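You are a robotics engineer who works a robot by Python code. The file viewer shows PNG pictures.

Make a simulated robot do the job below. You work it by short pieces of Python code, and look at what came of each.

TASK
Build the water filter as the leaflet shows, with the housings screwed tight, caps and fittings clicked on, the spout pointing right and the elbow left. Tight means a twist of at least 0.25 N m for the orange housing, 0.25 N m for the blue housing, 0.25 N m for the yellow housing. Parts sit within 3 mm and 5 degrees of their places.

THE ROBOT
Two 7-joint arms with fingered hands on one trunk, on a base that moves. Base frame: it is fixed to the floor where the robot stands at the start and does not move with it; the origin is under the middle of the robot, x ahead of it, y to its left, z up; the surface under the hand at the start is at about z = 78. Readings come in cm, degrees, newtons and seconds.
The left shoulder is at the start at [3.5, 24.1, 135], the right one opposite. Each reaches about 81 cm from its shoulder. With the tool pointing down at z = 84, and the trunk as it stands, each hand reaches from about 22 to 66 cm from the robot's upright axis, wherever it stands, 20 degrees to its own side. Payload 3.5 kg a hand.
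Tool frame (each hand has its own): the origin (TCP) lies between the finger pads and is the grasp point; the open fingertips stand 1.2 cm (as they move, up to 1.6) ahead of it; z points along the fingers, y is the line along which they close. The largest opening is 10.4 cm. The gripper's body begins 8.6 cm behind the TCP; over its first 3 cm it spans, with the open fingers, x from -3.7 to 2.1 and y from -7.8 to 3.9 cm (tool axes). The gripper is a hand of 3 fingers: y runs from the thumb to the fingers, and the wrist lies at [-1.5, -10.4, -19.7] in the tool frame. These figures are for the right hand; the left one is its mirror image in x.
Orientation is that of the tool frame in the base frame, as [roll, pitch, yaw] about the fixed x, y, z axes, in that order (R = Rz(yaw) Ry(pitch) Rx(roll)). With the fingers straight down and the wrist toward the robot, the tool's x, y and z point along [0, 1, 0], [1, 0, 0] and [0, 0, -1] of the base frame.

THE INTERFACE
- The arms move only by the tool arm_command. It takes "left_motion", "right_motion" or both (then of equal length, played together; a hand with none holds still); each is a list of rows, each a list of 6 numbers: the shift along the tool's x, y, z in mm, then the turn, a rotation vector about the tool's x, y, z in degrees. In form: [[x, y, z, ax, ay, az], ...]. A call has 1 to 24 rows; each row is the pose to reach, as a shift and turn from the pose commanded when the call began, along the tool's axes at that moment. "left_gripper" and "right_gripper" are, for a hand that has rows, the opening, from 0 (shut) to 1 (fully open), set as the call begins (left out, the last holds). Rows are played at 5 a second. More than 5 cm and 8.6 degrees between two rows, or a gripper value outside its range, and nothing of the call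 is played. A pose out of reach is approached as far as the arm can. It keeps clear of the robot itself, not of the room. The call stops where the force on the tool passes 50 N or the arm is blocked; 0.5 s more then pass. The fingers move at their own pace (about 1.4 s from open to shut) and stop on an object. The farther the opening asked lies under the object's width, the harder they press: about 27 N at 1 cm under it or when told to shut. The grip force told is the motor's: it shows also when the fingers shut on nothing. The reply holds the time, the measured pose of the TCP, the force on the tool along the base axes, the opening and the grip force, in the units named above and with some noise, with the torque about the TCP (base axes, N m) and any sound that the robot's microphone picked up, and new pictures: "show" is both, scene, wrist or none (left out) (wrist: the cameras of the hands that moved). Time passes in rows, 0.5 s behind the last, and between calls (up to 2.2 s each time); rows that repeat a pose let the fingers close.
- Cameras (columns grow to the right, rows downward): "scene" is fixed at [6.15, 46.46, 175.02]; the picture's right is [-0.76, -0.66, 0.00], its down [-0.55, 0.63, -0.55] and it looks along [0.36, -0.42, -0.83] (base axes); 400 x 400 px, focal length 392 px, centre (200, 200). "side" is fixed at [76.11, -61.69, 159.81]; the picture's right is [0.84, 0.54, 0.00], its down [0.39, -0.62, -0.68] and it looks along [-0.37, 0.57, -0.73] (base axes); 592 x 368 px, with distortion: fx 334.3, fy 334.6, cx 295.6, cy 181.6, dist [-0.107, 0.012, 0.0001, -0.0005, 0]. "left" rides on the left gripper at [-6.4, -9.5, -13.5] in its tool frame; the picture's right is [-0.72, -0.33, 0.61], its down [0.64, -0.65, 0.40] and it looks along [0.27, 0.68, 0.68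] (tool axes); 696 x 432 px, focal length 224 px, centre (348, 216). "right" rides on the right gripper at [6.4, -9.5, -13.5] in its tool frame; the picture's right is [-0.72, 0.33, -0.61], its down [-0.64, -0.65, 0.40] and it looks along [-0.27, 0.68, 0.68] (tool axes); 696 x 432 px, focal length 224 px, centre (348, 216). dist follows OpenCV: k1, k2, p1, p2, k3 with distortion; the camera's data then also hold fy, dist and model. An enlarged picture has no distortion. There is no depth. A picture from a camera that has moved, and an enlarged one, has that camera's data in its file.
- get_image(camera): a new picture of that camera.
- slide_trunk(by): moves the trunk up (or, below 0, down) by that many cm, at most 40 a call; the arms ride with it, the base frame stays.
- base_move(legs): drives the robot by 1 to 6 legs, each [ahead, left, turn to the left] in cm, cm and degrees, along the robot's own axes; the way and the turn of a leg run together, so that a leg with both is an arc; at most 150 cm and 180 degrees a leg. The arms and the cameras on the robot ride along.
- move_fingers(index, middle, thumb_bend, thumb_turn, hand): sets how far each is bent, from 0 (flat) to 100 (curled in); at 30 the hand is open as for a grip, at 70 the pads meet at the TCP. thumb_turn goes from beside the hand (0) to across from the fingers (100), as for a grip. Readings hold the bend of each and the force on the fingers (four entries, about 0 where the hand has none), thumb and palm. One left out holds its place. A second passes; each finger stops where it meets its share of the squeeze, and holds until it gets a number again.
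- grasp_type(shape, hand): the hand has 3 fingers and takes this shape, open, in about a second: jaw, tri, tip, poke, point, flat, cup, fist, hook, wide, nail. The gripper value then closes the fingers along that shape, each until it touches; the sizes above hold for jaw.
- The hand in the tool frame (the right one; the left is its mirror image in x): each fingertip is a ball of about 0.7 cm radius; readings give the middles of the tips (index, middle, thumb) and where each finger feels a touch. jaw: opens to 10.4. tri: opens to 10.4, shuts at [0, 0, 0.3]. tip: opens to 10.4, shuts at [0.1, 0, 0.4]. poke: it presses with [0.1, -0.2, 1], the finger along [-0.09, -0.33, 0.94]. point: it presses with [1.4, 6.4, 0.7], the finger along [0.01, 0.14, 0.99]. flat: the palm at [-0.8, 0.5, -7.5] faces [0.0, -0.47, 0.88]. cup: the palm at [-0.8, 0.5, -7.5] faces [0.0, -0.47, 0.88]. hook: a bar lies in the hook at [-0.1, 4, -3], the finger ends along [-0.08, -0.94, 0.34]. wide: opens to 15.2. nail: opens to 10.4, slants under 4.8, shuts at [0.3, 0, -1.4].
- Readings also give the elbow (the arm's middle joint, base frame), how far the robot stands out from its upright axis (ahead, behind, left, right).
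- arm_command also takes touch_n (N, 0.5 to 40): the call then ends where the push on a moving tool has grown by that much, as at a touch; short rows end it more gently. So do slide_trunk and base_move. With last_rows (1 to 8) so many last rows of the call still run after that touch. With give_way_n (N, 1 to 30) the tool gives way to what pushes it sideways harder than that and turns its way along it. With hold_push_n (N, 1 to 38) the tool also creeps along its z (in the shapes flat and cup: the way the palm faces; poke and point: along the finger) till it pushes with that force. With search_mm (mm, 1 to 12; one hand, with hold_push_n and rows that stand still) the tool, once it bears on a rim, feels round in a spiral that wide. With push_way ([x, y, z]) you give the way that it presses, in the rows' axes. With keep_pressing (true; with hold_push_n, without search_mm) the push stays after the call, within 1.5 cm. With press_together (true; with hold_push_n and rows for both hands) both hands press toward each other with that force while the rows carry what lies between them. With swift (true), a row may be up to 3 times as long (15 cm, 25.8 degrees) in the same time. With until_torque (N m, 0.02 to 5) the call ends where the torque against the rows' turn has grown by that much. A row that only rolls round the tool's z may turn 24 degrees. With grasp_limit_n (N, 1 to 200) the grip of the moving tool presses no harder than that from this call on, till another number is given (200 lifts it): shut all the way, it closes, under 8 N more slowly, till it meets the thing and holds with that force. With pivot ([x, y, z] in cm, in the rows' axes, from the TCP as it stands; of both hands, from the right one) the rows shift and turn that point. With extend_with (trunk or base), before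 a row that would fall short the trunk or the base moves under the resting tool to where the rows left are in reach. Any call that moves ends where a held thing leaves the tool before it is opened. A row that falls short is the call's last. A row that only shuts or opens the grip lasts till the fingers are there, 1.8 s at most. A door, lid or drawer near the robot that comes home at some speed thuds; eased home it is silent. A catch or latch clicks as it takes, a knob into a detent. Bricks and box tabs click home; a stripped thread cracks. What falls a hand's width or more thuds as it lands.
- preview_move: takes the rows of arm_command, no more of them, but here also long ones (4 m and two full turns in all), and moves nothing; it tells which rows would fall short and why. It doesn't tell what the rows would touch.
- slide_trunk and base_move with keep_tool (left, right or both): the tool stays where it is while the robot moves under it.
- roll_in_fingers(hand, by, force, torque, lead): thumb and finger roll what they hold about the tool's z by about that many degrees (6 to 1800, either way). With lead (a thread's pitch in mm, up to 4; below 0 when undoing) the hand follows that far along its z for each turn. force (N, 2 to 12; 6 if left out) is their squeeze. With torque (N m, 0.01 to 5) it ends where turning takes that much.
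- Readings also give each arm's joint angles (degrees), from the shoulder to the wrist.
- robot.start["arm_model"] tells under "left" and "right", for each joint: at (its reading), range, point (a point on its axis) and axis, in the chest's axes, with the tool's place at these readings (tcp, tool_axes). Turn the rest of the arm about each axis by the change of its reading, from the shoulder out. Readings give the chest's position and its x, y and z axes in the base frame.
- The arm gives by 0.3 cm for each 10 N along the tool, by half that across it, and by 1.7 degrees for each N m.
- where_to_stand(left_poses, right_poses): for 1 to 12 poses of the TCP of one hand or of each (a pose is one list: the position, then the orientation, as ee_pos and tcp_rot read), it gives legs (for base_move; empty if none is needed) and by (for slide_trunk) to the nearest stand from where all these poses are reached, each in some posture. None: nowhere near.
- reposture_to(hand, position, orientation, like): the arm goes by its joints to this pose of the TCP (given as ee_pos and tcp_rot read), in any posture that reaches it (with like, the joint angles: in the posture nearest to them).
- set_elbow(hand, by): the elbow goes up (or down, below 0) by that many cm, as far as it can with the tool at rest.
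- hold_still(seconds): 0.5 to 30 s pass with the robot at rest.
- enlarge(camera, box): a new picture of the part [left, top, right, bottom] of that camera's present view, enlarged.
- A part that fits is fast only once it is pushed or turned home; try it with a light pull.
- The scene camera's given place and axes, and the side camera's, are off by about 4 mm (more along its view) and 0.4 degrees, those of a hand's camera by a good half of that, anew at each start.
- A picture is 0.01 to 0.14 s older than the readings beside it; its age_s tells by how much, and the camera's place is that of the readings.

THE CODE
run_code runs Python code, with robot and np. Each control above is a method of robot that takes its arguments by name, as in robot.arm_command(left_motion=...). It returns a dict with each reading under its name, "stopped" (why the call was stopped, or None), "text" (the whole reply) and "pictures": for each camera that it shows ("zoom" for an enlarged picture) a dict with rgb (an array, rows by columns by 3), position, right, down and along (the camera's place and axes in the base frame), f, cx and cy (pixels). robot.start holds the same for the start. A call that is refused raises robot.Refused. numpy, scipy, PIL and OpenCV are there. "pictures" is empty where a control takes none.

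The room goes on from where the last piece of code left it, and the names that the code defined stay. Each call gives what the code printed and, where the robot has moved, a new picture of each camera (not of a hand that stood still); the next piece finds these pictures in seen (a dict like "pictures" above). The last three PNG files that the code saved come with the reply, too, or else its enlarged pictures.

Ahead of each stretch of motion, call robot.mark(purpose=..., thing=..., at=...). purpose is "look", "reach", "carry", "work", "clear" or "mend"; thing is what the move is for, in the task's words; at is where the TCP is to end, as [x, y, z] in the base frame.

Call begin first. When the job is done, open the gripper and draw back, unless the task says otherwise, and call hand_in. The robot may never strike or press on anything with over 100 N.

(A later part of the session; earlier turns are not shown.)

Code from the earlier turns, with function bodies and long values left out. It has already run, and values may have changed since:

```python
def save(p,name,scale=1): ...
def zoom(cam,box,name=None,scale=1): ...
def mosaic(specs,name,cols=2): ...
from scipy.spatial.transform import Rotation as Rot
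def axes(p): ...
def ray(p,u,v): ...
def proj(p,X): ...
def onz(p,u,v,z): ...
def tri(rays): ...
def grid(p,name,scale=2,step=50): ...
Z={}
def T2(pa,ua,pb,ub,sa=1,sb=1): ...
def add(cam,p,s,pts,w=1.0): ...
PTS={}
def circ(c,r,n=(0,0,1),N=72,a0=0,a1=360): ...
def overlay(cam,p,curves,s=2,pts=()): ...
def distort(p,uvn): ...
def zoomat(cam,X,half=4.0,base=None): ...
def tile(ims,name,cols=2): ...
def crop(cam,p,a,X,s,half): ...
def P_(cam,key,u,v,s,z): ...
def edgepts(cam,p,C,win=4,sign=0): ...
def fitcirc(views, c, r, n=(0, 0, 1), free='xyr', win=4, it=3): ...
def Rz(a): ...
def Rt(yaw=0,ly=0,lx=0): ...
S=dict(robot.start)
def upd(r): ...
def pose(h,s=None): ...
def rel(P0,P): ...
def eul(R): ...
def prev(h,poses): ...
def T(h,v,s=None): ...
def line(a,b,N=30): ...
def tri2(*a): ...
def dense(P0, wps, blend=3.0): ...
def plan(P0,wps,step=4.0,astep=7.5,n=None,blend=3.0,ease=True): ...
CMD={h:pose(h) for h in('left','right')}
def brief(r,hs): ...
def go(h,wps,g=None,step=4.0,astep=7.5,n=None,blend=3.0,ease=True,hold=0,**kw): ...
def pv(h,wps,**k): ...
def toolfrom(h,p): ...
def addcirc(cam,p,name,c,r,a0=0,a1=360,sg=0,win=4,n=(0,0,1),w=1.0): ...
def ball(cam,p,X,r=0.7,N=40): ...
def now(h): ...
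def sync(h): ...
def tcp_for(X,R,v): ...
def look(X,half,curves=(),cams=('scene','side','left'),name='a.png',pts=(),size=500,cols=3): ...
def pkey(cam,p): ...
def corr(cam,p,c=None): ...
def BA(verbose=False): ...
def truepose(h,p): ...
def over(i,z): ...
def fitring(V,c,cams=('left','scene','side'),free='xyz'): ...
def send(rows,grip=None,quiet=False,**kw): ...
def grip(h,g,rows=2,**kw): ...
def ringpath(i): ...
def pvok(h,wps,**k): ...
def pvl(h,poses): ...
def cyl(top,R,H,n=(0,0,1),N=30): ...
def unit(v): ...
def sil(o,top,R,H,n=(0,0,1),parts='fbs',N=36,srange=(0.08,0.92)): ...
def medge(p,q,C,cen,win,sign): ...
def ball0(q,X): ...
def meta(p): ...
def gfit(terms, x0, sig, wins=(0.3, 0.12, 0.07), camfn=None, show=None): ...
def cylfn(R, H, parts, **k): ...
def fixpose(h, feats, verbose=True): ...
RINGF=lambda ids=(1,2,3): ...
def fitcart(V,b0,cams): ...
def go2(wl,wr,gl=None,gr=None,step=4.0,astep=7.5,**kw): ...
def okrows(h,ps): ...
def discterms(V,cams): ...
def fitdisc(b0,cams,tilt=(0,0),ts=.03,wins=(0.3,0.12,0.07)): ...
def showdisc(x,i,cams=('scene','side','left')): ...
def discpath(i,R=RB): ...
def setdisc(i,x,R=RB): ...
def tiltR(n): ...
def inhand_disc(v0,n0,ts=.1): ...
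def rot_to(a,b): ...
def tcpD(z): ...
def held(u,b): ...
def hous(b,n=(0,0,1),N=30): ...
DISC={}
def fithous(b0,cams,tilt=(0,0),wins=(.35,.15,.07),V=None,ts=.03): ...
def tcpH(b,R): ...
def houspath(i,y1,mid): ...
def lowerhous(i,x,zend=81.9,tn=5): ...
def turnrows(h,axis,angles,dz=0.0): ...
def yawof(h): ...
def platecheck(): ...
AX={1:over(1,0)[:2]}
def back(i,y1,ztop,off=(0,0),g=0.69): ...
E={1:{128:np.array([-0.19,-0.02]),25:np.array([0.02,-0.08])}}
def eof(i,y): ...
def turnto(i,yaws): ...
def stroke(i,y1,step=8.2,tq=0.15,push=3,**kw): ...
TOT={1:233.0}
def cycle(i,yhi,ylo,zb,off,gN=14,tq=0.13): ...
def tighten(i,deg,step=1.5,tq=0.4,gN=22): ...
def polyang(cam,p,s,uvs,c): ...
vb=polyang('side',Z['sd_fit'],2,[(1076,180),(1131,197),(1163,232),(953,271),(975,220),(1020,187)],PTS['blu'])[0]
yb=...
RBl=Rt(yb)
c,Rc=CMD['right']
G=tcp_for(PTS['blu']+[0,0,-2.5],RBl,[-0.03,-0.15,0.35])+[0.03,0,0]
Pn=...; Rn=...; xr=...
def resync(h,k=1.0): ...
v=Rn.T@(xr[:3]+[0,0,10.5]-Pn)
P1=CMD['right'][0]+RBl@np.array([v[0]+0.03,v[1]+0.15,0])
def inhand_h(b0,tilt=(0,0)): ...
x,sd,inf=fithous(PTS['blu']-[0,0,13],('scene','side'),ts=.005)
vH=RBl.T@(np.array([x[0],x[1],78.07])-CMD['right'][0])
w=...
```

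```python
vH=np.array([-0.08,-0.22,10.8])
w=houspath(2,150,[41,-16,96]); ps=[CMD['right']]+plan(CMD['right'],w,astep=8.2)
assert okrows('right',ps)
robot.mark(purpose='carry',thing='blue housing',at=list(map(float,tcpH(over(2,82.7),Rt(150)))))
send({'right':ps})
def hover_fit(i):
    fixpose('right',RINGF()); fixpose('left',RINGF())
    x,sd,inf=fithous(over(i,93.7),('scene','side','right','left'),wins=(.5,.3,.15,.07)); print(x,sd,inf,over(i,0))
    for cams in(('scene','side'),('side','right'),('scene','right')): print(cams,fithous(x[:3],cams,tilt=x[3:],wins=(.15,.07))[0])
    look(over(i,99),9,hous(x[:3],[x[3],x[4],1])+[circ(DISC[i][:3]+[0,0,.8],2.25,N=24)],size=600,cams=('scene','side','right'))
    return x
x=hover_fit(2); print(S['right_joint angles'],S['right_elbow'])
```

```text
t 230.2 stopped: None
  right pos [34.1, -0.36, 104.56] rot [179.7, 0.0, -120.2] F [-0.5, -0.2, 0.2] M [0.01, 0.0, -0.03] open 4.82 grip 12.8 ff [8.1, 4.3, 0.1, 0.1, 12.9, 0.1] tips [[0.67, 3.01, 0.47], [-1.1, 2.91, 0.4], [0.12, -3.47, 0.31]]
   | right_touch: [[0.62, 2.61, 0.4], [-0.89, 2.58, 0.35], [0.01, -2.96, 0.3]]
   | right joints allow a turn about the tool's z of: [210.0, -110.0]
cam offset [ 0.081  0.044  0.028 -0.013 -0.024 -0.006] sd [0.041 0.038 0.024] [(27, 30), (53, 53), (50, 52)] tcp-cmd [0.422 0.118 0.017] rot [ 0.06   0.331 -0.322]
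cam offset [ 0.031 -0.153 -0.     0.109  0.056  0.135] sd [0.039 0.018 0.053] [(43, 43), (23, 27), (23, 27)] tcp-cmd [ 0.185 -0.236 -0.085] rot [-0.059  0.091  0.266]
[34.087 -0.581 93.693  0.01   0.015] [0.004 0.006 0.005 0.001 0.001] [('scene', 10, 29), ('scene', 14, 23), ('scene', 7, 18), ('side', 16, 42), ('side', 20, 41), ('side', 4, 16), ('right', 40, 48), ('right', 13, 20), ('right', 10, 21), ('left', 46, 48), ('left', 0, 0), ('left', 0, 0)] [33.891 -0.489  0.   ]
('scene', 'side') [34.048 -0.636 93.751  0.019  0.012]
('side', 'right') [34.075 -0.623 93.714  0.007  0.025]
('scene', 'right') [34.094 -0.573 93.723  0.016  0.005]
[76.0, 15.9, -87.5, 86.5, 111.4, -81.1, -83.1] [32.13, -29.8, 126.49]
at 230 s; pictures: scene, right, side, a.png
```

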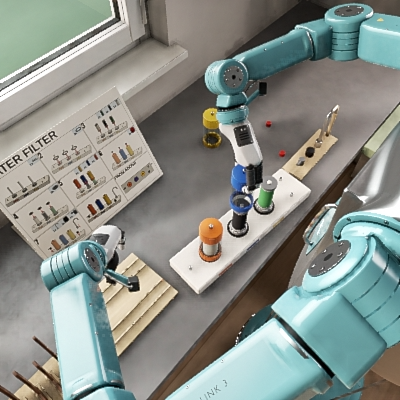

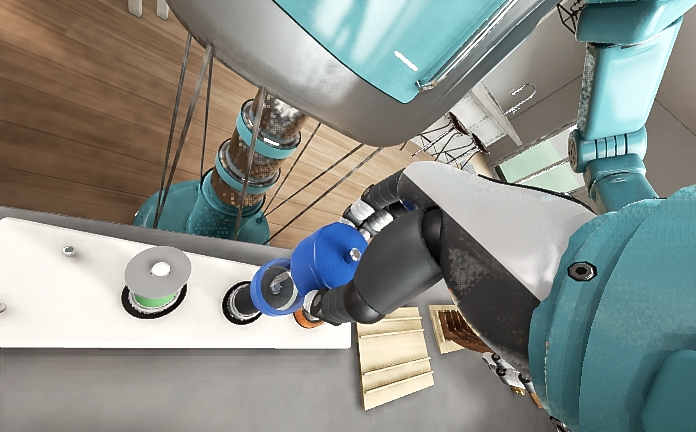

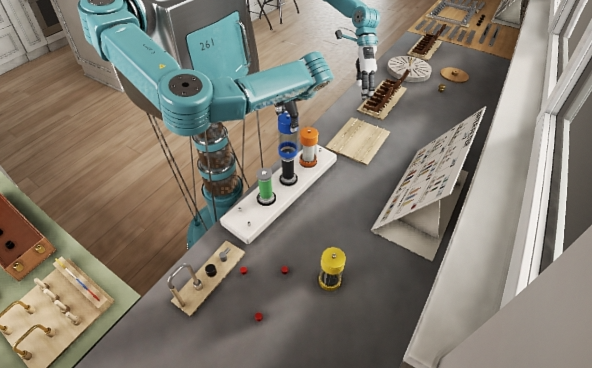

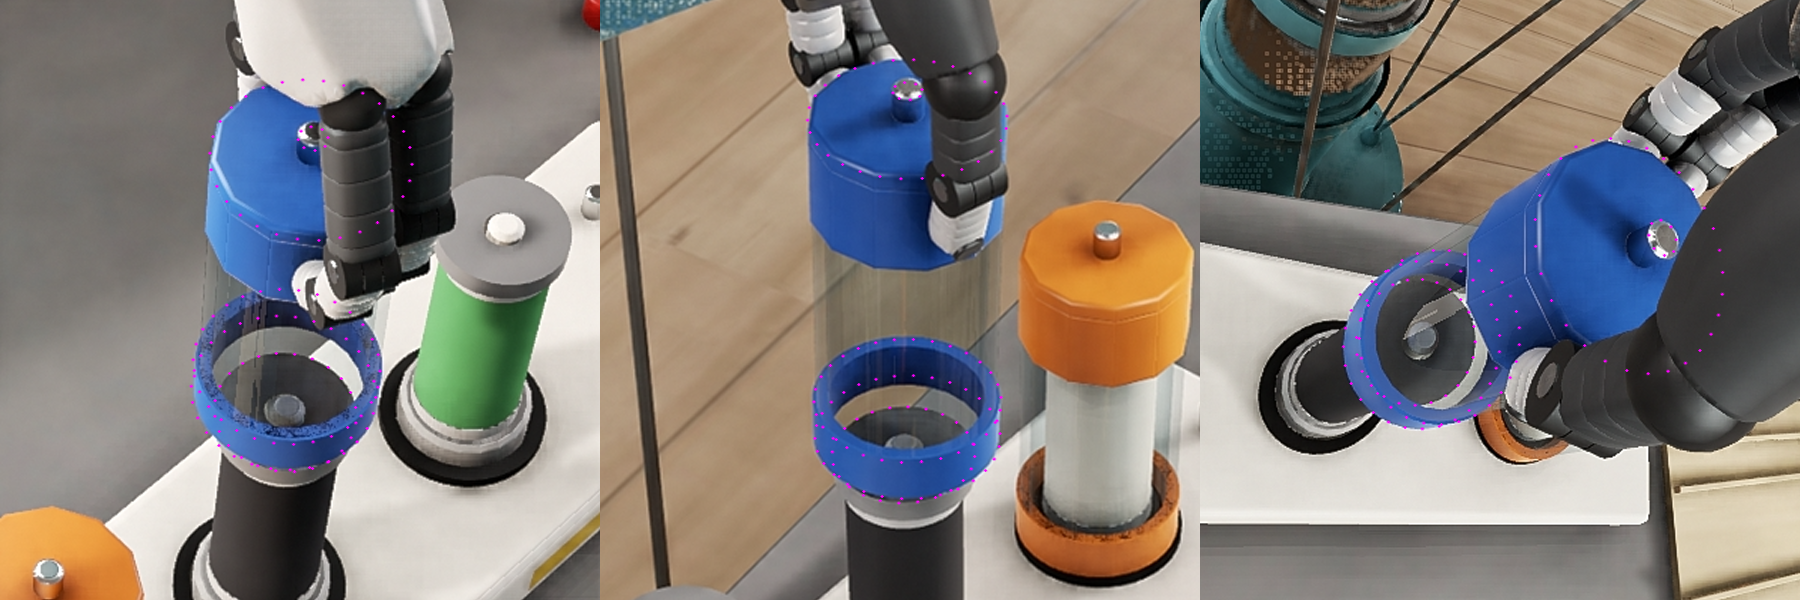

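```python
x=np.array([34.08,-0.60,93.71,0.012,0.012])
z=lowerhous(2,x)
xx,sd,inf=fithous(over(2,82.66),('scene','side','right'),ts=.005); print(xx,inf)
AX[2]=over(2,0)[:2]+[-0.02,0.02]; TOT[2]=0
def stroke2(i,y1,de=(0,0),step=8.2,tq=0.13,push=3,**kw):
    c,Rc=CMD['right']; y0=yawof('right'); n=int(np.ceil((y0-y1)/step)); a3=np.array([*AX[i],0.])
    ps=[(a3+Rz(y-y0)@(c-a3)-np.array([*de,0])*(y0-y)/(y0-y1),Rz(y-y0)@Rc) for y in np.linspace(y0,y1,n+1)[1:]]
    assert okrows('right',ps)
    r=send({'right':ps},hold_push_n=push,push_way=[float(v) for v in Rc.T@np.array([0,0,-1.])],until_torque=tq,quiet=True,**kw)
    TOT[i]+=y0-yawof('right')
    warn=[l for l in r['text'].split('\n') if 'leant' in l or 'sound' in l or 'heard' in l]
    print('total',round(TOT[i]),'F',r['right_contact_force'],'M',r['right_wrist_torque'],'open',r['right_opening'],'elbow',S['right_elbow'],'j2,j6',S['right_joint angles'][1],S['right_joint angles'][5],warn)
    return r,warn
if z<82.85 and abs(xx[2]-82.66)<0.2:
    print('sync',resync('right'))
    robot.mark(purpose='work',thing='blue housing',at=list(map(float,CMD['right'][0])))
    r,warn=stroke2(2,20)
    print('meas-cmd',(pose('right')[0]+now('right')[0])/2-CMD['right'][0])
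    xx,sd,inf=fithous(over(2,82.6),('scene','side'),ts=.002); print(xx)
V=look(over(2,88),9,hous(xx[:3]),size=500,cams=('scene','side','right'))
```

```text
t 235.7 stopped: stopped in row 14 (right hand): the force on the tool changed by as much as was asked; the commanded pose now lies on the row's line, as far along as the tool got
  right pos [33.69, -0.27, 93.46] rot [-179.9, 0.9, -120.3] F [-0.2, 0.5, 0.0] M [-0.01, -0.01, 0.01] open 4.82 grip 12.7 ff [8.4, 4.4, 0.1, 0.1, 13.1, 0.0] tips [[0.65, 2.96, 0.41], [-1.1, 2.91, 0.4], [0.12, -3.47, 0.31]]
   | right_touch: [[0.74, 2.57, 0.34], [-0.91, 2.69, 0.41], [-0.04, -3.03, 0.33]]
   | right joints allow a turn about the tool's z of: [190.0, -110.0]
   | stopped in row 14 (right hand): the force on the tool changed by as much as was asked; the commanded pose now lies on the row's line, as far along as the tool got
bottom z 82.7025
[33.833 -0.465 82.675 -0.001 -0.   ] [('scene', 38, 44), ('scene', 15, 21), ('scene', 6, 20), ('side', 30, 43), ('side', 24, 37), ('side', 10, 18), ('right', 8, 18), ('right', 5, 17), ('right', 14, 28)]
sync [ 0.325  0.059 -0.001]
total 130 F [0.1, -0.4, 1.2] M [0.04, -0.04, 0.04] open 4.82 elbow [18.6, -31.91, 109.97] j2,j6 20.4 -83.8 []
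meas-cmd [-0.047  0.11   0.   ]
[33.828 -0.462 82.617 -0.    -0.002]
at 240 s; pictures: scene, right, side, a.png
```

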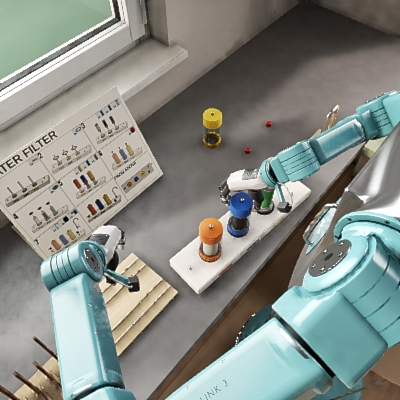

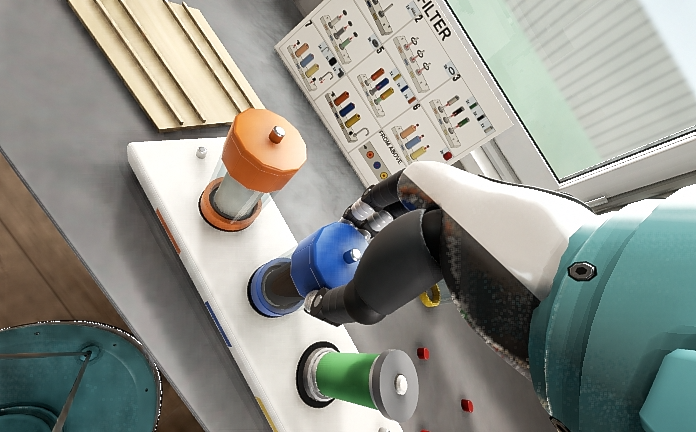

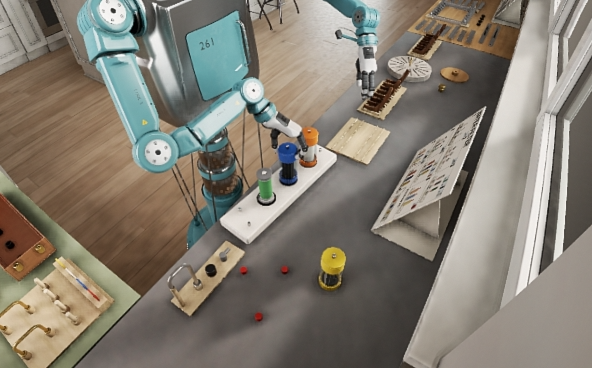

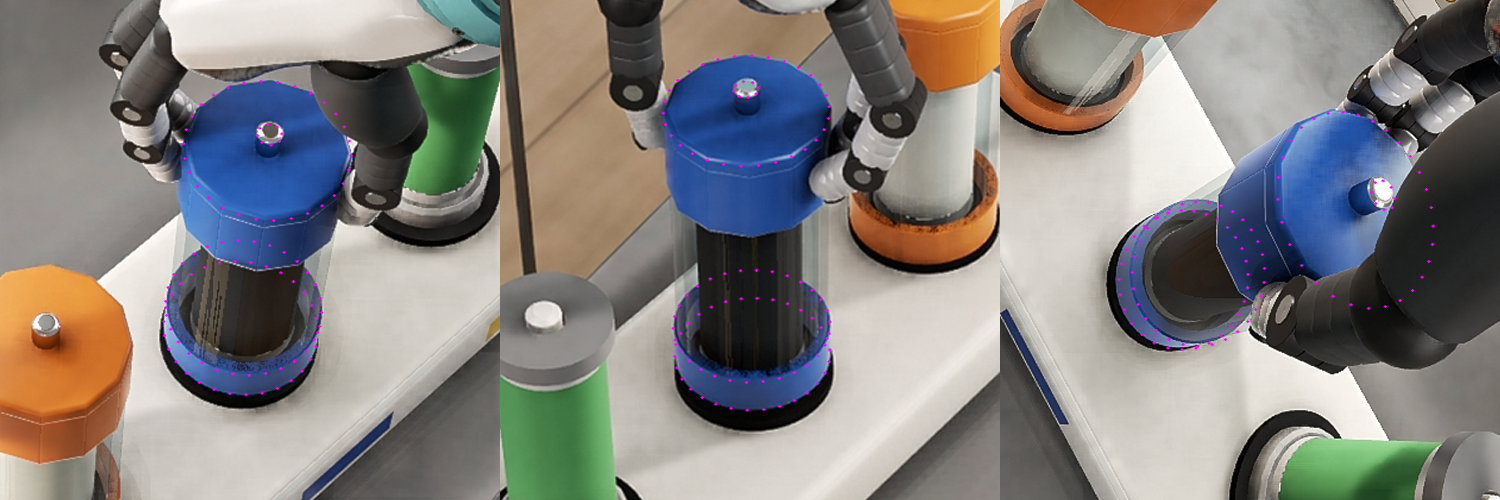

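```python
def resync(h,k=1.0,rot=True):
    Pn,Rn=now(h); Pr,Rr=pose(h); m=(Pn+Pr)/2; d=m-CMD[h][0]
    Rm=Rot.from_matrix(np.array([Rn,Rr])).mean()
    dv=(Rm*Rot.from_matrix(CMD[h][1]).inv()).as_rotvec()
    CMD[h]=(CMD[h][0]+k*d,Rot.from_rotvec(dv*k*rot).as_matrix()@CMD[h][1]); return np.round(d,2),np.round(np.degrees(dv),2)
AX[2]=np.array([33.84,-0.46])
def cycle2(i,yhi,ylo,zb,gN=13,tq=0.13,step=8.2):
    resync('right',0.7)
    c,Rc=CMD['right']; y0=yawof('right')
    P=np.array([*AX[i],zb+12.08-1.25])-Rt(yhi)@np.array([-0.05,-0.18,0])
    n=int(np.ceil((yhi-y0-6)/20))
    ps=[(c,Rc),(P,Rt(y0+6))]+[(P,Rt(a)) for a in np.linspace(y0+6,yhi,n+1)[1:]]
    assert okrows('right',ps)
    r1=send({'right':ps},{'right':0.69},quiet=True)
    r2=grip('right',0.0,1,grasp_limit_n=gN,quiet=True)
    d=resync('right',0.7)
    r3,warn=stroke2(i,ylo,tq=tq,step=step)
    warn+=[l for r in(r1,r2) for l in r['text'].split('\n') if 'leant' in l or 'sound' in l or 'heard' in l]
    xx,sd,inf=fithous(np.array([*AX[i],zb-.08]),('scene','side'),ts=.002,wins=(.15,.07))
    print('   sync',d,'bottom',np.round(xx[:3],2),warn)
    return r3,xx,warn
zb=82.61
for k in range(2):
    r,xx,warn=cycle2(2,150,-8,zb); zb=xx[2]
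    if r['stopped'] or warn or S['right_joint angles'][1]<2: break
V=look(over(2,88),9,hous(xx[:3]),size=500,cams=('scene','side','right'))
```

```text
total 288 F [2.2, -1.2, 1.8] M [0.02, -0.02, 0.06] open 4.77 elbow [15.72, -26.36, 107.12] j2,j6 9.7 -100.1 []
   sync (array([-0.05, -0.21, -0.16]), array([ 0.09, -0.  , -0.12])) bottom [33.83 -0.47 82.52] []
total 446 F [1.5, -1.9, 4.2] M [-0.01, -0.01, 0.06] open 4.75 elbow [15.02, -26.48, 107.03] j2,j6 9.7 -99.3 []
   sync (array([-0.02, -0.  , -0.11]), array([ 0.  , -0.09, -0.1 ])) bottom [33.83 -0.45 82.44] []
at 258 s; pictures: scene, right, side, a.png
```

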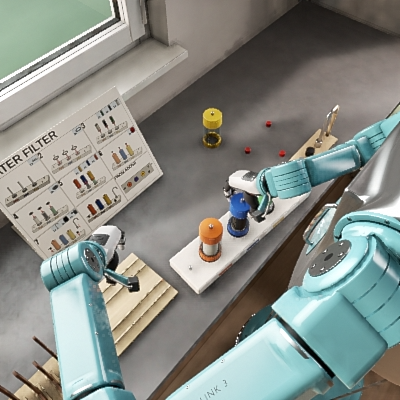

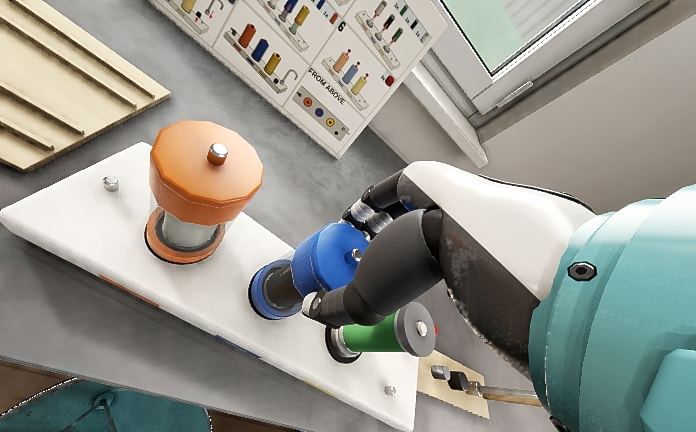

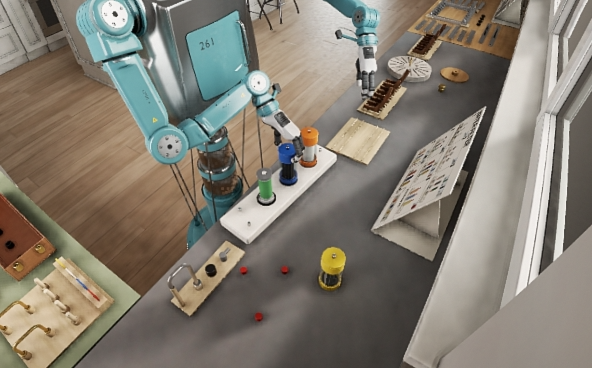

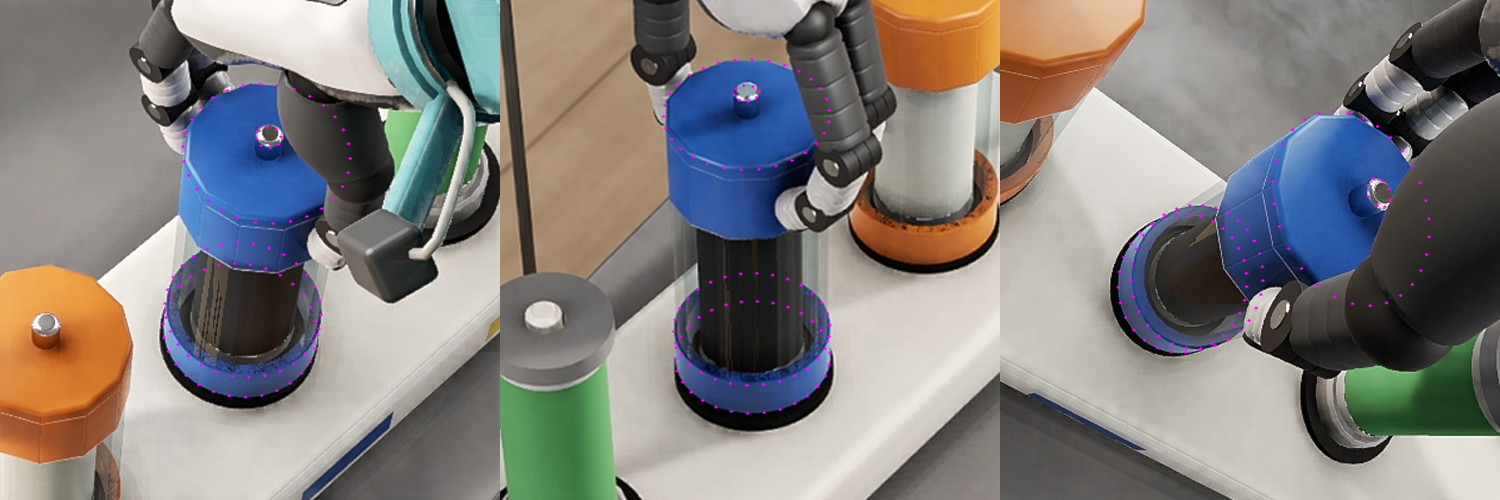

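```python
for k in range(5):
    r,xx,warn=cycle2(2,160,-10,zb); zb=xx[2]
    if r['stopped'] or warn or S['right_joint angles'][1]<2: break
print(yawof('right'))
V=look(over(2,84),5,hous(xx[:3]),size=500,cams=('scene','side'))
```

```text
total 616 F [-0.6, -2.6, 3.6] M [-0.01, 0.08, 0.05] open 4.84 elbow [13.66, -25.71, 106.77] j2,j6 7.9 -98.6 []
   sync (array([-0.12,  0.02, -0.17]), array([ 0.03,  0.57, -0.06])) bottom [33.84 -0.45 82.35] []
total 786 F [-0.1, -2.4, 2.1] M [0.03, 0.02, 0.05] open 4.8 elbow [13.11, -25.17, 106.01] j2,j6 6.6 -98.7 []
   sync (array([-0.05, -0.05, -0.14]), array([-0.16,  0.03,  0.18])) bottom [33.83 -0.46 82.26] []
total 956 F [1.3, -1.9, 2.5] M [-0.01, 0.01, 0.07] open 4.88 elbow [12.18, -24.66, 105.76] j2,j6 6.1 -97.8 []
   sync (array([-0.09,  0.11, -0.13]), array([0.02, 0.13, 0.11])) bottom [33.84 -0.45 82.17] []
t 297.9 stopped: stopped in row 20 (right hand): the torque grew by the amount asked; the commanded pose is now the measured one
  right pos [34.05, -0.31, 92.85] rot [-179.7, -0.1, 101.7] F [1.3, -1.4, 2.3] M [-0.05, -0.02, 0.11] open 4.9 grip 12.9 ff [8.8, 4.9, 0.1, 0.0, 11.8, 0.0] tips [[0.64, 2.96, 0.42], [-1.13, 2.94, 0.43], [-0.08, -3.58, 0.34]]
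   | right_touch: [[0.45, 2.56, 0.39], [-1.0, 2.51, 0.34], [-0.1, -3.06, 0.31]]
   | right joints allow a turn about the tool's z of: [40.0, -240.0]
   | stopped in row 20 (right hand): the torque grew by the amount asked; the commanded pose is now the measured one
total 1104 F [1.3, -1.4, 2.3] M [-0.05, -0.02, 0.11] open 4.9 elbow [13.29, -29.11, 106.68] j2,j6 14.0 -86.2 []
   sync (array([ 0.  , -0.01, -0.1 ]), array([ 0.07, -0.11,  0.05])) bottom [33.82 -0.45 82.1 ] []
11.699640683186937
at 298 s; pictures: scene, right, side, a.png
```

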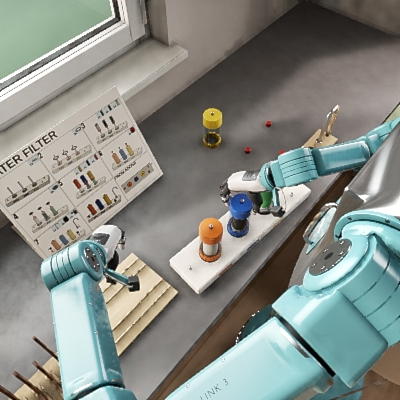

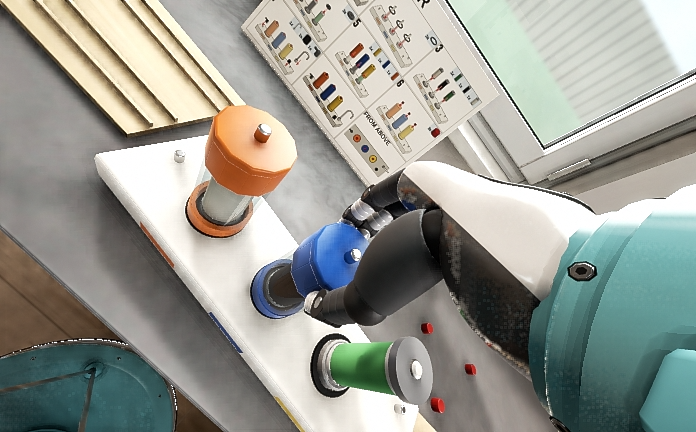

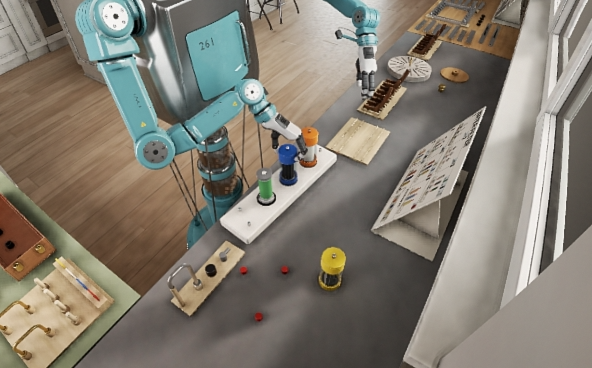

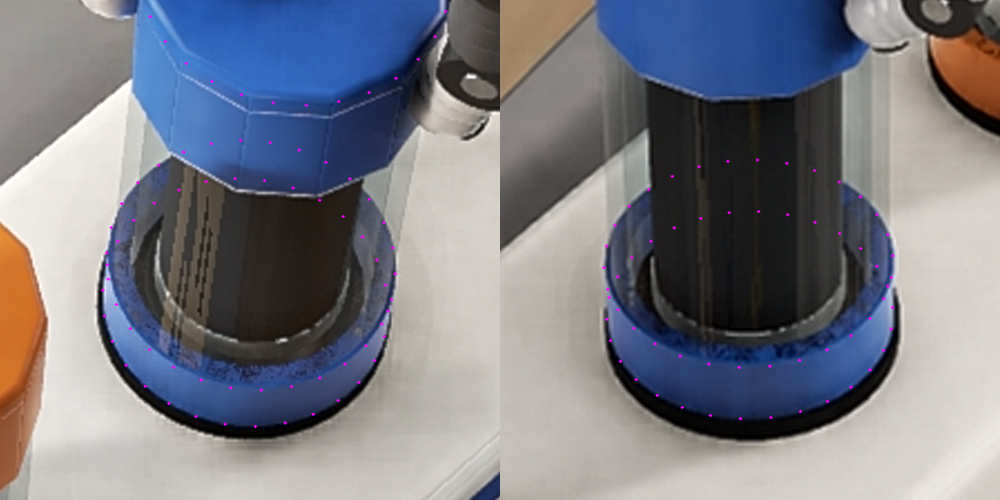

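```python
E[2]={0:np.zeros(2)};E[3]={0:np.zeros(2)}
resync('right')
r=tighten(2,8)
platecheck()
```

```text
t 299.7 stopped: None
  right pos [34.06, -0.27, 92.87] rot [-179.7, -0.1, 94.6] F [0.8, -0.2, -0.4] M [0.01, 0.01, 0.44] open 4.62 grip 21.9 ff [14.4, 8.4, 0.0, 0.0, 20.7, 0.1] tips [[0.68, 2.87, 0.43], [-1.13, 2.94, 0.43], [-0.27, -3.55, 0.28]]
   | right_touch: [[0.43, 2.47, 0.38], [-1.09, 2.5, 0.41], [-0.21, -2.96, 0.26]]
   | right joints allow a turn about the tool's z of: [30.0, -250.0]
turned 8.0 measured yaw 4.599999999999994
ring shifts [(array([-0.02, -0.02]), [36, 30]), (array([0.02, 0.  ]), [10, 36])]
at 300 s; pictures: scene, right, side, 1223_zoom.png, 1225_zoom.png, 1227_zoom.png
```

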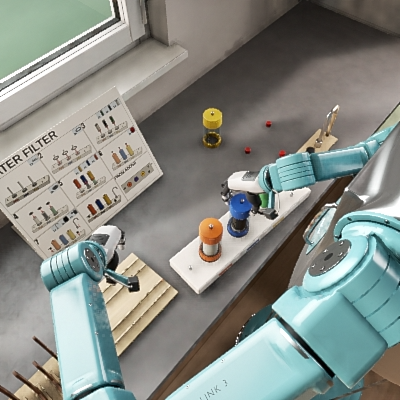

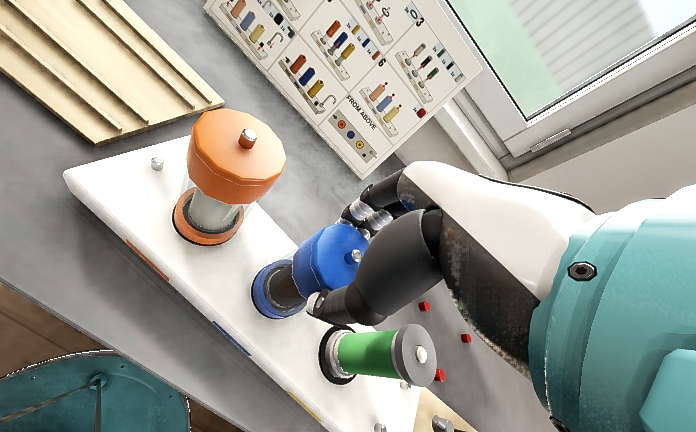

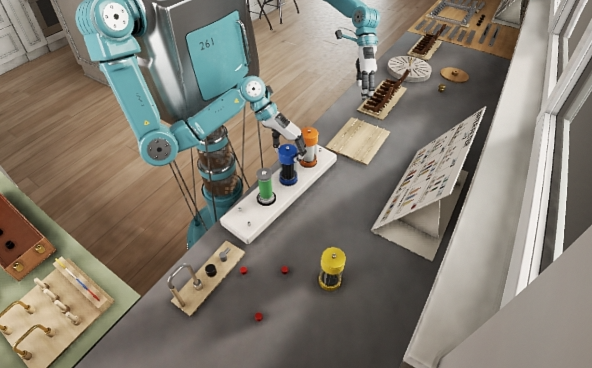

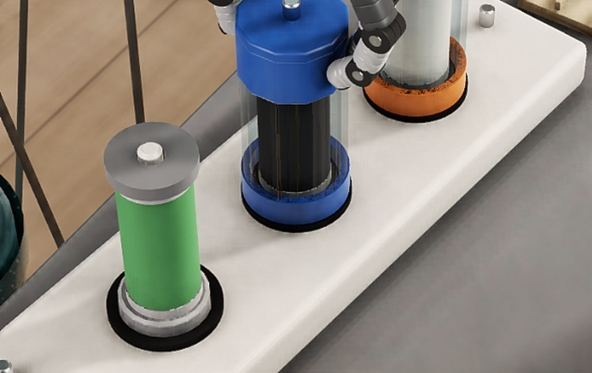

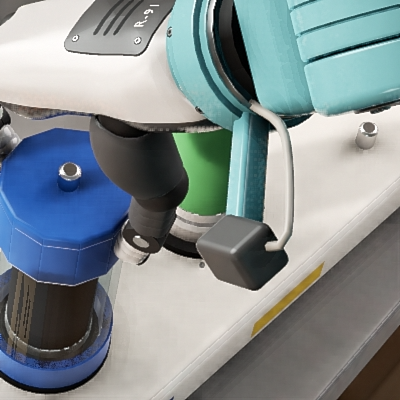

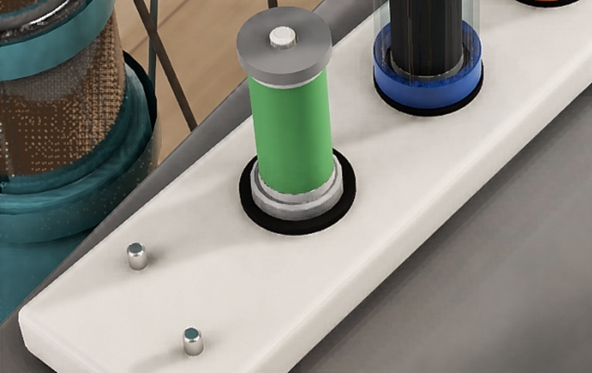

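```python
robot.mark(purpose='clear',thing='blue housing',at=list(map(float,CMD['right'][0])))
grip('right',0.70,1,quiet=True); print(resync('right'))
c,Rc=CMD['right']; RY=Rt(15)
G=tcp_for(PTS['yel']+[0,0,-2.5],RY,[-0.03,-0.15,0.35])
robot.mark(purpose='reach',thing='yellow housing',at=list(map(float,G)))
w=[(c+[0,0,6.5],Rc,2.5),(G+[-5,3,10.5],RY,5),(G+[0,0,4.2],RY)]
assert pvok('right',w+[(G,RY)])
go('right',w,quiet=True); print(resync('right'))
Pn,Rn=now('right'); xr,sd,inf=fithous(PTS['yel']-[0,0,13],('right',),ts=.001,wins=(.5,.25,.12,.07)); v=Rn.T@(xr[:3]+[0,0,10.5]-Pn); print('axis in tool',v,inf)
P1=CMD['right'][0]+CMD['right'][1]@(v-[-0.03,-0.15,0.35]); print(P1,G)
assert np.linalg.norm(P1-G)<0.5
go('right',[(P1,RY)],step=2.2,quiet=True)
r=grip('right',0.0,2,grasp_limit_n=13); print(S['right_joint angles'])
vH=inhand_h(PTS['yel']-[0,0,13]); print(resync('right'))
for y1 in(170,160,150):
    w=houspath(3,y1,[45,-16,96]); ps=plan(CMD['right'],w,astep=8.2); R=Rt(y1)
    t=pvl('right',ps[::2]+[(tcpH(over(3,82.5),R),R)]+[(tcpH(over(3,82.5),Rt(a)),Rt(a)) for a in range(y1-30,-41,-30)]); print(y1,len(ps),t)
look(PTS['yel']-[0,0,5],9,size=400,cams=('scene','side','right'));
```

```text
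(array([-0.06, -0.02, -0.  ]), array([0.06, 0.04, 0.16]))
(array([ 0.04,  0.08, -0.05]), array([-0.13,  0.03, -0.11]))
axis in tool [-0.027 -0.174  4.693] [('right', 45, 48), ('right', 20, 44), ('right', 16, 30)]
[ 61.811 -22.406  88.717] [ 61.797 -22.477  88.909]
t 306.7 stopped: None
  right pos [61.83, -22.27, 88.88] rot [-179.9, 0.1, 104.8] F [0.5, -0.3, 0.1] M [-0.02, 0.02, 0.04] open 4.94 grip 12.7 ff [7.4, 3.9, 0.0, 0.0, 11.7, 0.1] tips [[0.54, 3.1, 0.41], [-1.1, 3.07, 0.37], [0.07, -3.42, 0.33]]
   | left_mean force: [0.14, -0.11, -0.09]
   | right_mean force: [0.17, 0.23, -0.04]
   | right_touch: [[0.65, 2.73, 0.33], [-0.96, 2.6, 0.48], [0.03, -2.88, 0.29]]
   | right joints allow a turn about the tool's z of: [70.0, -20.0]
[46.0, 17.3, -38.1, 47.9, 37.6, -43.9, -1.3]
head in tool [ 0.031 -0.11   0.302] foot [ 0.041 -0.088 10.802] [('right', 44, 47), ('right', 18, 22), ('right', 12, 27)]
(array([-0.1 ,  0.09,  0.1 ]), array([-0.17,  0.03, -0.17]))
170 25 every row is in reach
160 24 every row is in reach
150 22 every row is in reach
at 307 s; pictures: scene, right, side, a.png
```

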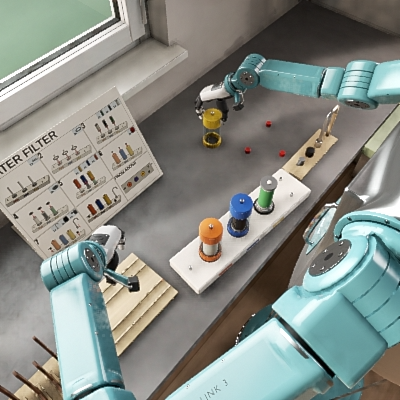

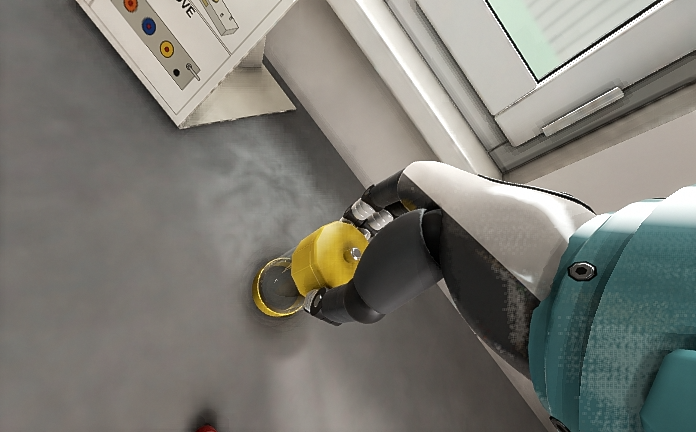

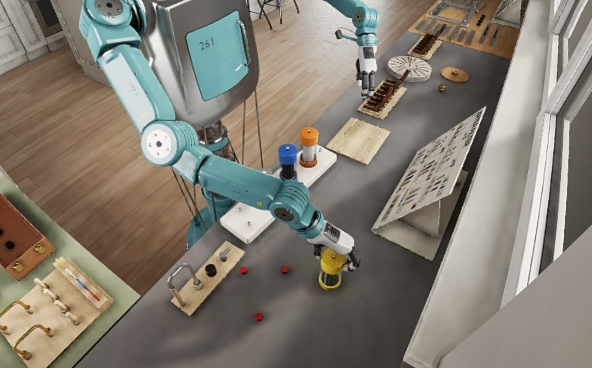

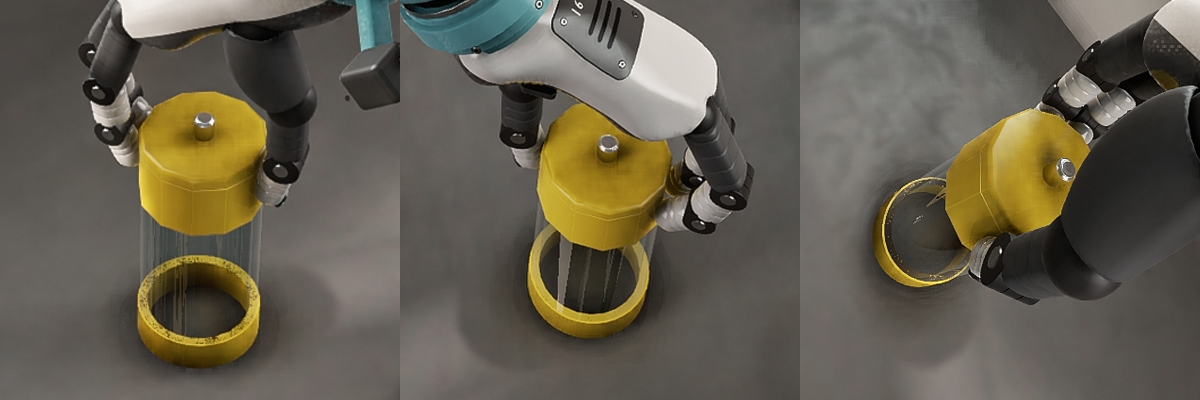

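```python
vH=np.array([0.03,-0.12,10.8])
w=houspath(3,160,[45,-16,96]); ps=plan(CMD['right'],w,astep=8.3)
assert len(ps)<=24 and okrows('right',ps)
robot.mark(purpose='carry',thing='yellow housing',at=list(map(float,tcpH(over(3,82.7),Rt(160)))))
send({'right':ps}); print(resync('right'))
x=hover_fit(3); print(S['right_joint angles'],S['right_elbow'])
```

```text
t 311.8 stopped: None
  right pos [32.58, -11.09, 104.6] rot [-179.6, 0.4, -109.7] F [-0.3, 0.8, -0.7] M [-0.01, 0.0, 0.02] open 4.87 grip 13.2 ff [7.9, 4.5, 0.1, 0.0, 12.6, 0.0] tips [[0.71, 3.08, 0.43], [-1.12, 2.98, 0.37], [-0.12, -3.42, 0.3]]
   | right_touch: [[0.66, 2.58, 0.46], [-0.8, 2.67, 0.39], [-0.14, -2.96, 0.26]]
   | right joints allow a turn about the tool's z of: [170.0, -110.0]
(array([-0.04, -0.35,  0.01]), array([ 0.25, -0.45,  0.3 ]))
cam offset [ 0.051  0.227  0.058 -0.036  0.039  0.014] sd [0.041 0.032 0.033] [(23, 25), (33, 40), (52, 52)] tcp-cmd [ 0.079  0.145 -0.031] rot [ 0.034  0.059 -0.05 ]
cam offset [ 0.04  -0.151  0.015  0.113  0.058  0.143] sd [0.039 0.018 0.054] [(41, 47), (19, 19), (25, 28)] tcp-cmd [ 0.174 -0.239 -0.068] rot [-0.068  0.087  0.256]
[ 32.866 -11.175  93.737  -0.001   0.006] [0.005 0.005 0.006 0.001 0.001] [('scene', 43, 48), ('scene', 18, 36), ('scene', 11, 24), ('side', 45, 48), ('side', 8, 34), ('side', 7, 19), ('right', 40, 47), ('right', 18, 27), ('right', 6, 26), ('left', 0, 0), ('left', 0, 0), ('left', 0, 0)] [ 32.742 -10.898   0.   ]
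('scene', 'side') [ 32.873 -11.166  93.734  -0.002   0.003]
('side', 'right') [ 32.868 -11.167  93.706  -0.008   0.01 ]
('scene', 'right') [ 32.861 -11.184  93.747  -0.001   0.011]
[63.1, 30.0, -71.0, 98.7, 102.5, -99.4, -92.1] [27.87, -36.69, 122.02]
at 312 s; pictures: scene, right, side, a.png
```

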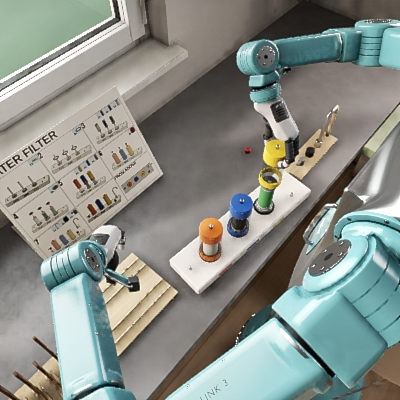

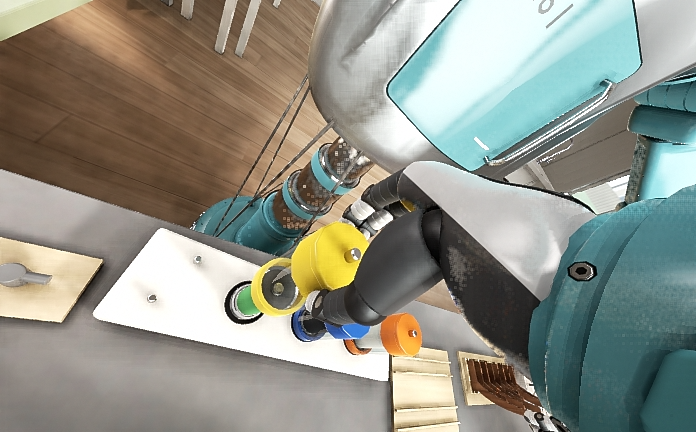

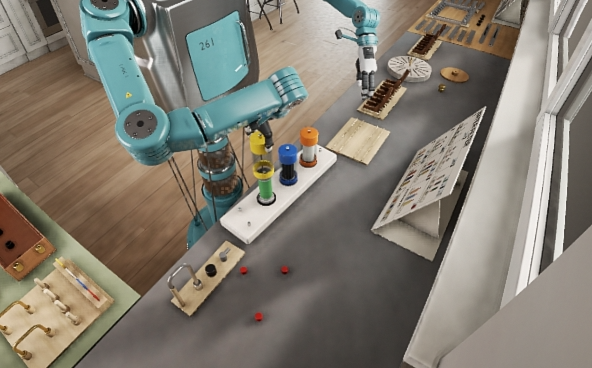

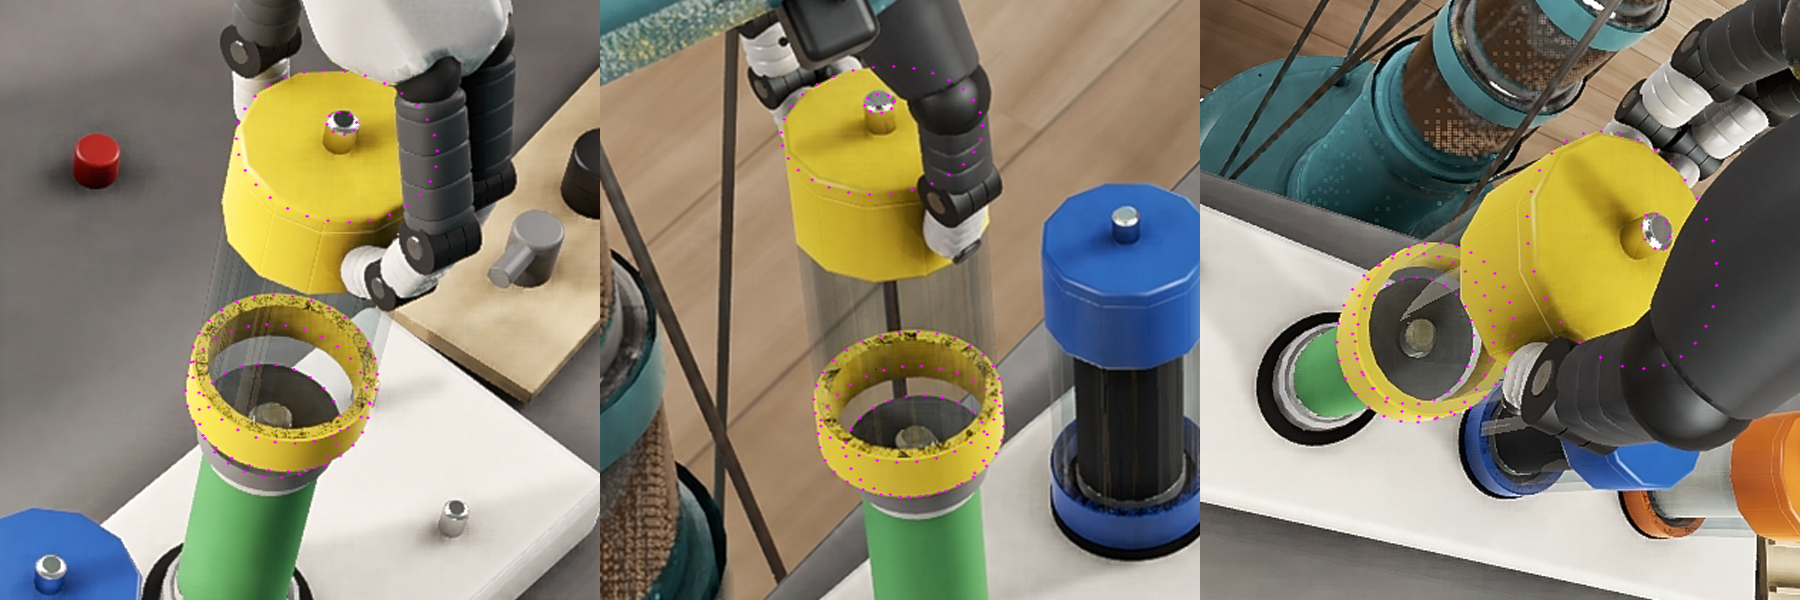

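```python
z=lowerhous(3,x)
xx,sd,inf=fithous(over(3,82.66),('scene','side'),ts=.003); print(xx,inf)
TOT[3]=0
if z<82.85 and abs(xx[2]-82.66)<0.2:
    AX[3]=xx[:2].copy()
    print('sync',resync('right',0.7))
    robot.mark(purpose='work',thing='yellow housing',at=list(map(float,CMD['right'][0])))
    r,warn=stroke2(3,-15)
    xx,sd,inf=fithous(over(3,82.6),('scene','side'),ts=.002); print(xx)
V=look(over(3,88),9,hous(xx[:3]),size=500,cams=('scene','side','right'))
```

```text
t 317.2 stopped: stopped in row 14 (right hand): the force on the tool changed by as much as was asked; the commanded pose now lies on the row's line, as far along as the tool got
  right pos [32.5, -10.84, 93.51] rot [-180.0, 0.7, -109.7] F [0.1, 0.7, 0.6] M [0.01, -0.04, 0.0] open 4.81 grip 12.8 ff [8.3, 4.7, 0.0, 0.1, 13.1, 0.0] tips [[0.61, 2.96, 0.39], [-1.12, 2.98, 0.37], [-0.12, -3.42, 0.3]]
   | right_touch: [[0.62, 2.66, 0.49], [-0.93, 2.55, 0.33], [-0.04, -2.98, 0.34]]
   | right joints allow a turn about the tool's z of: [210.0, -120.0]
   | stopped in row 14 (right hand): the force on the tool changed by as much as was asked; the commanded pose now lies on the row's line, as far along as the tool got
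bottom z 82.7
[ 32.722 -10.889  82.676   0.002   0.001] [('scene', 35, 44), ('scene', 9, 27), ('scene', 14, 20), ('side', 40, 46), ('side', 14, 30), ('side', 2, 17)]
sync (array([-0.01,  0.01,  0.  ]), array([ 0.09,  0.17, -0.05]))
total 175 F [-0.6, -3.1, 2.0] M [-0.02, 0.01, 0.04] open 4.79 elbow [6.03, -30.29, 105.59] j2,j6 16.4 -95.9 []
[ 32.719 -10.886  82.591   0.001  -0.001]
at 322 s; pictures: scene, right, side, a.png
```

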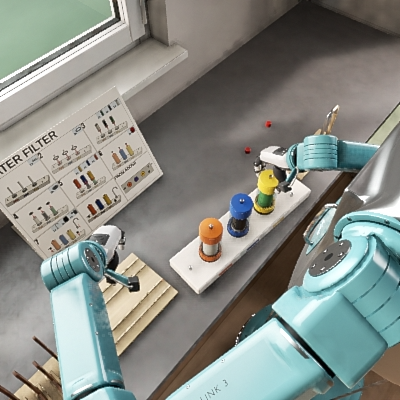

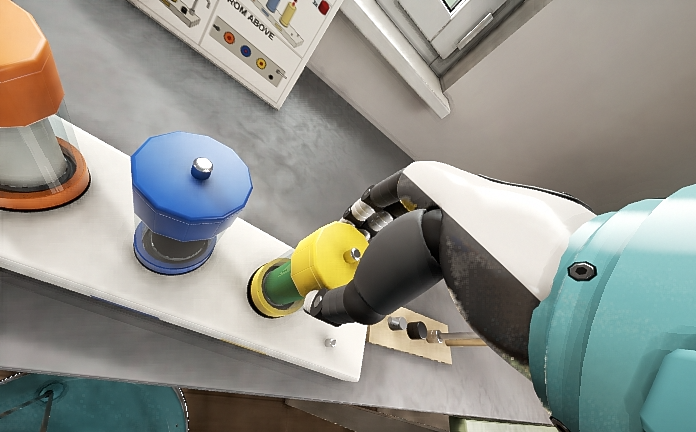

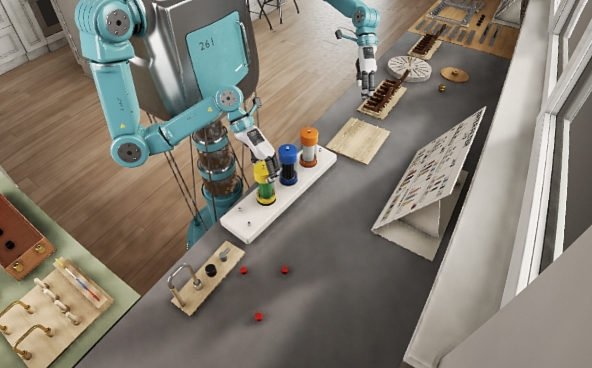

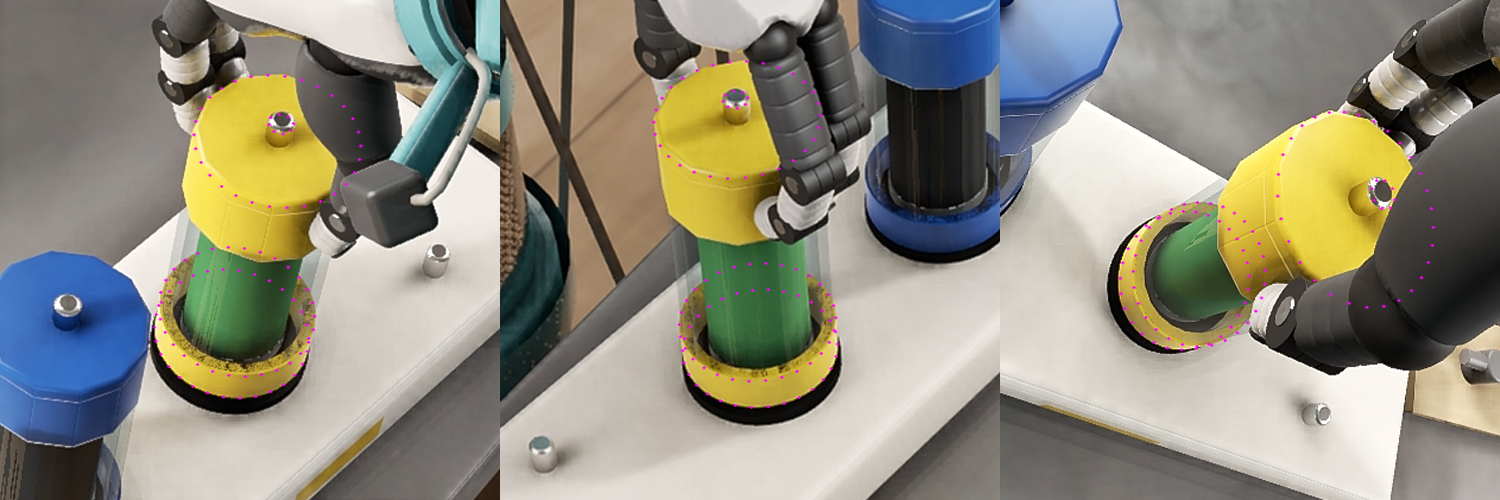

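```python
zb=82.59
for k in range(3):
    r,xx,warn=cycle2(3,171,-18,zb); zb=xx[2]
    if r['stopped'] or warn or S['right_joint angles'][1]<3: break
print(yawof('right'))
V=look(over(3,84),5,hous(xx[:3]),size=400,cams=('scene','side'))
```

```text
right hand would fall short: row 12 (row 12: joint 6, 7 at its end (1 is at the shoulder); short by 0.2 cm and 112.0 degrees; another posture of the arm reaches the last pose; with extend_with the robot looks for a place from which the rows are in reach)
right fingertips at the last pose, as now bent (base frame): [[29.5, -11.0, 93.0], [29.8, -9.3, 93.0], [36.1, -11.4, 93.1]]
Traceback (most recent call last):
  File "code83", line 4, in <module>
    r,xx,warn=cycle2(3,171,-18,zb); zb=xx[2]
              ~~~~~~^^^^^^^^^^^^^^
  File "code77", line 14, in cycle2
    assert okrows('right',ps)
           ~~~~~~^^^^^^^^^^^^
AssertionError
at 322 s; pictures: scene, side
```

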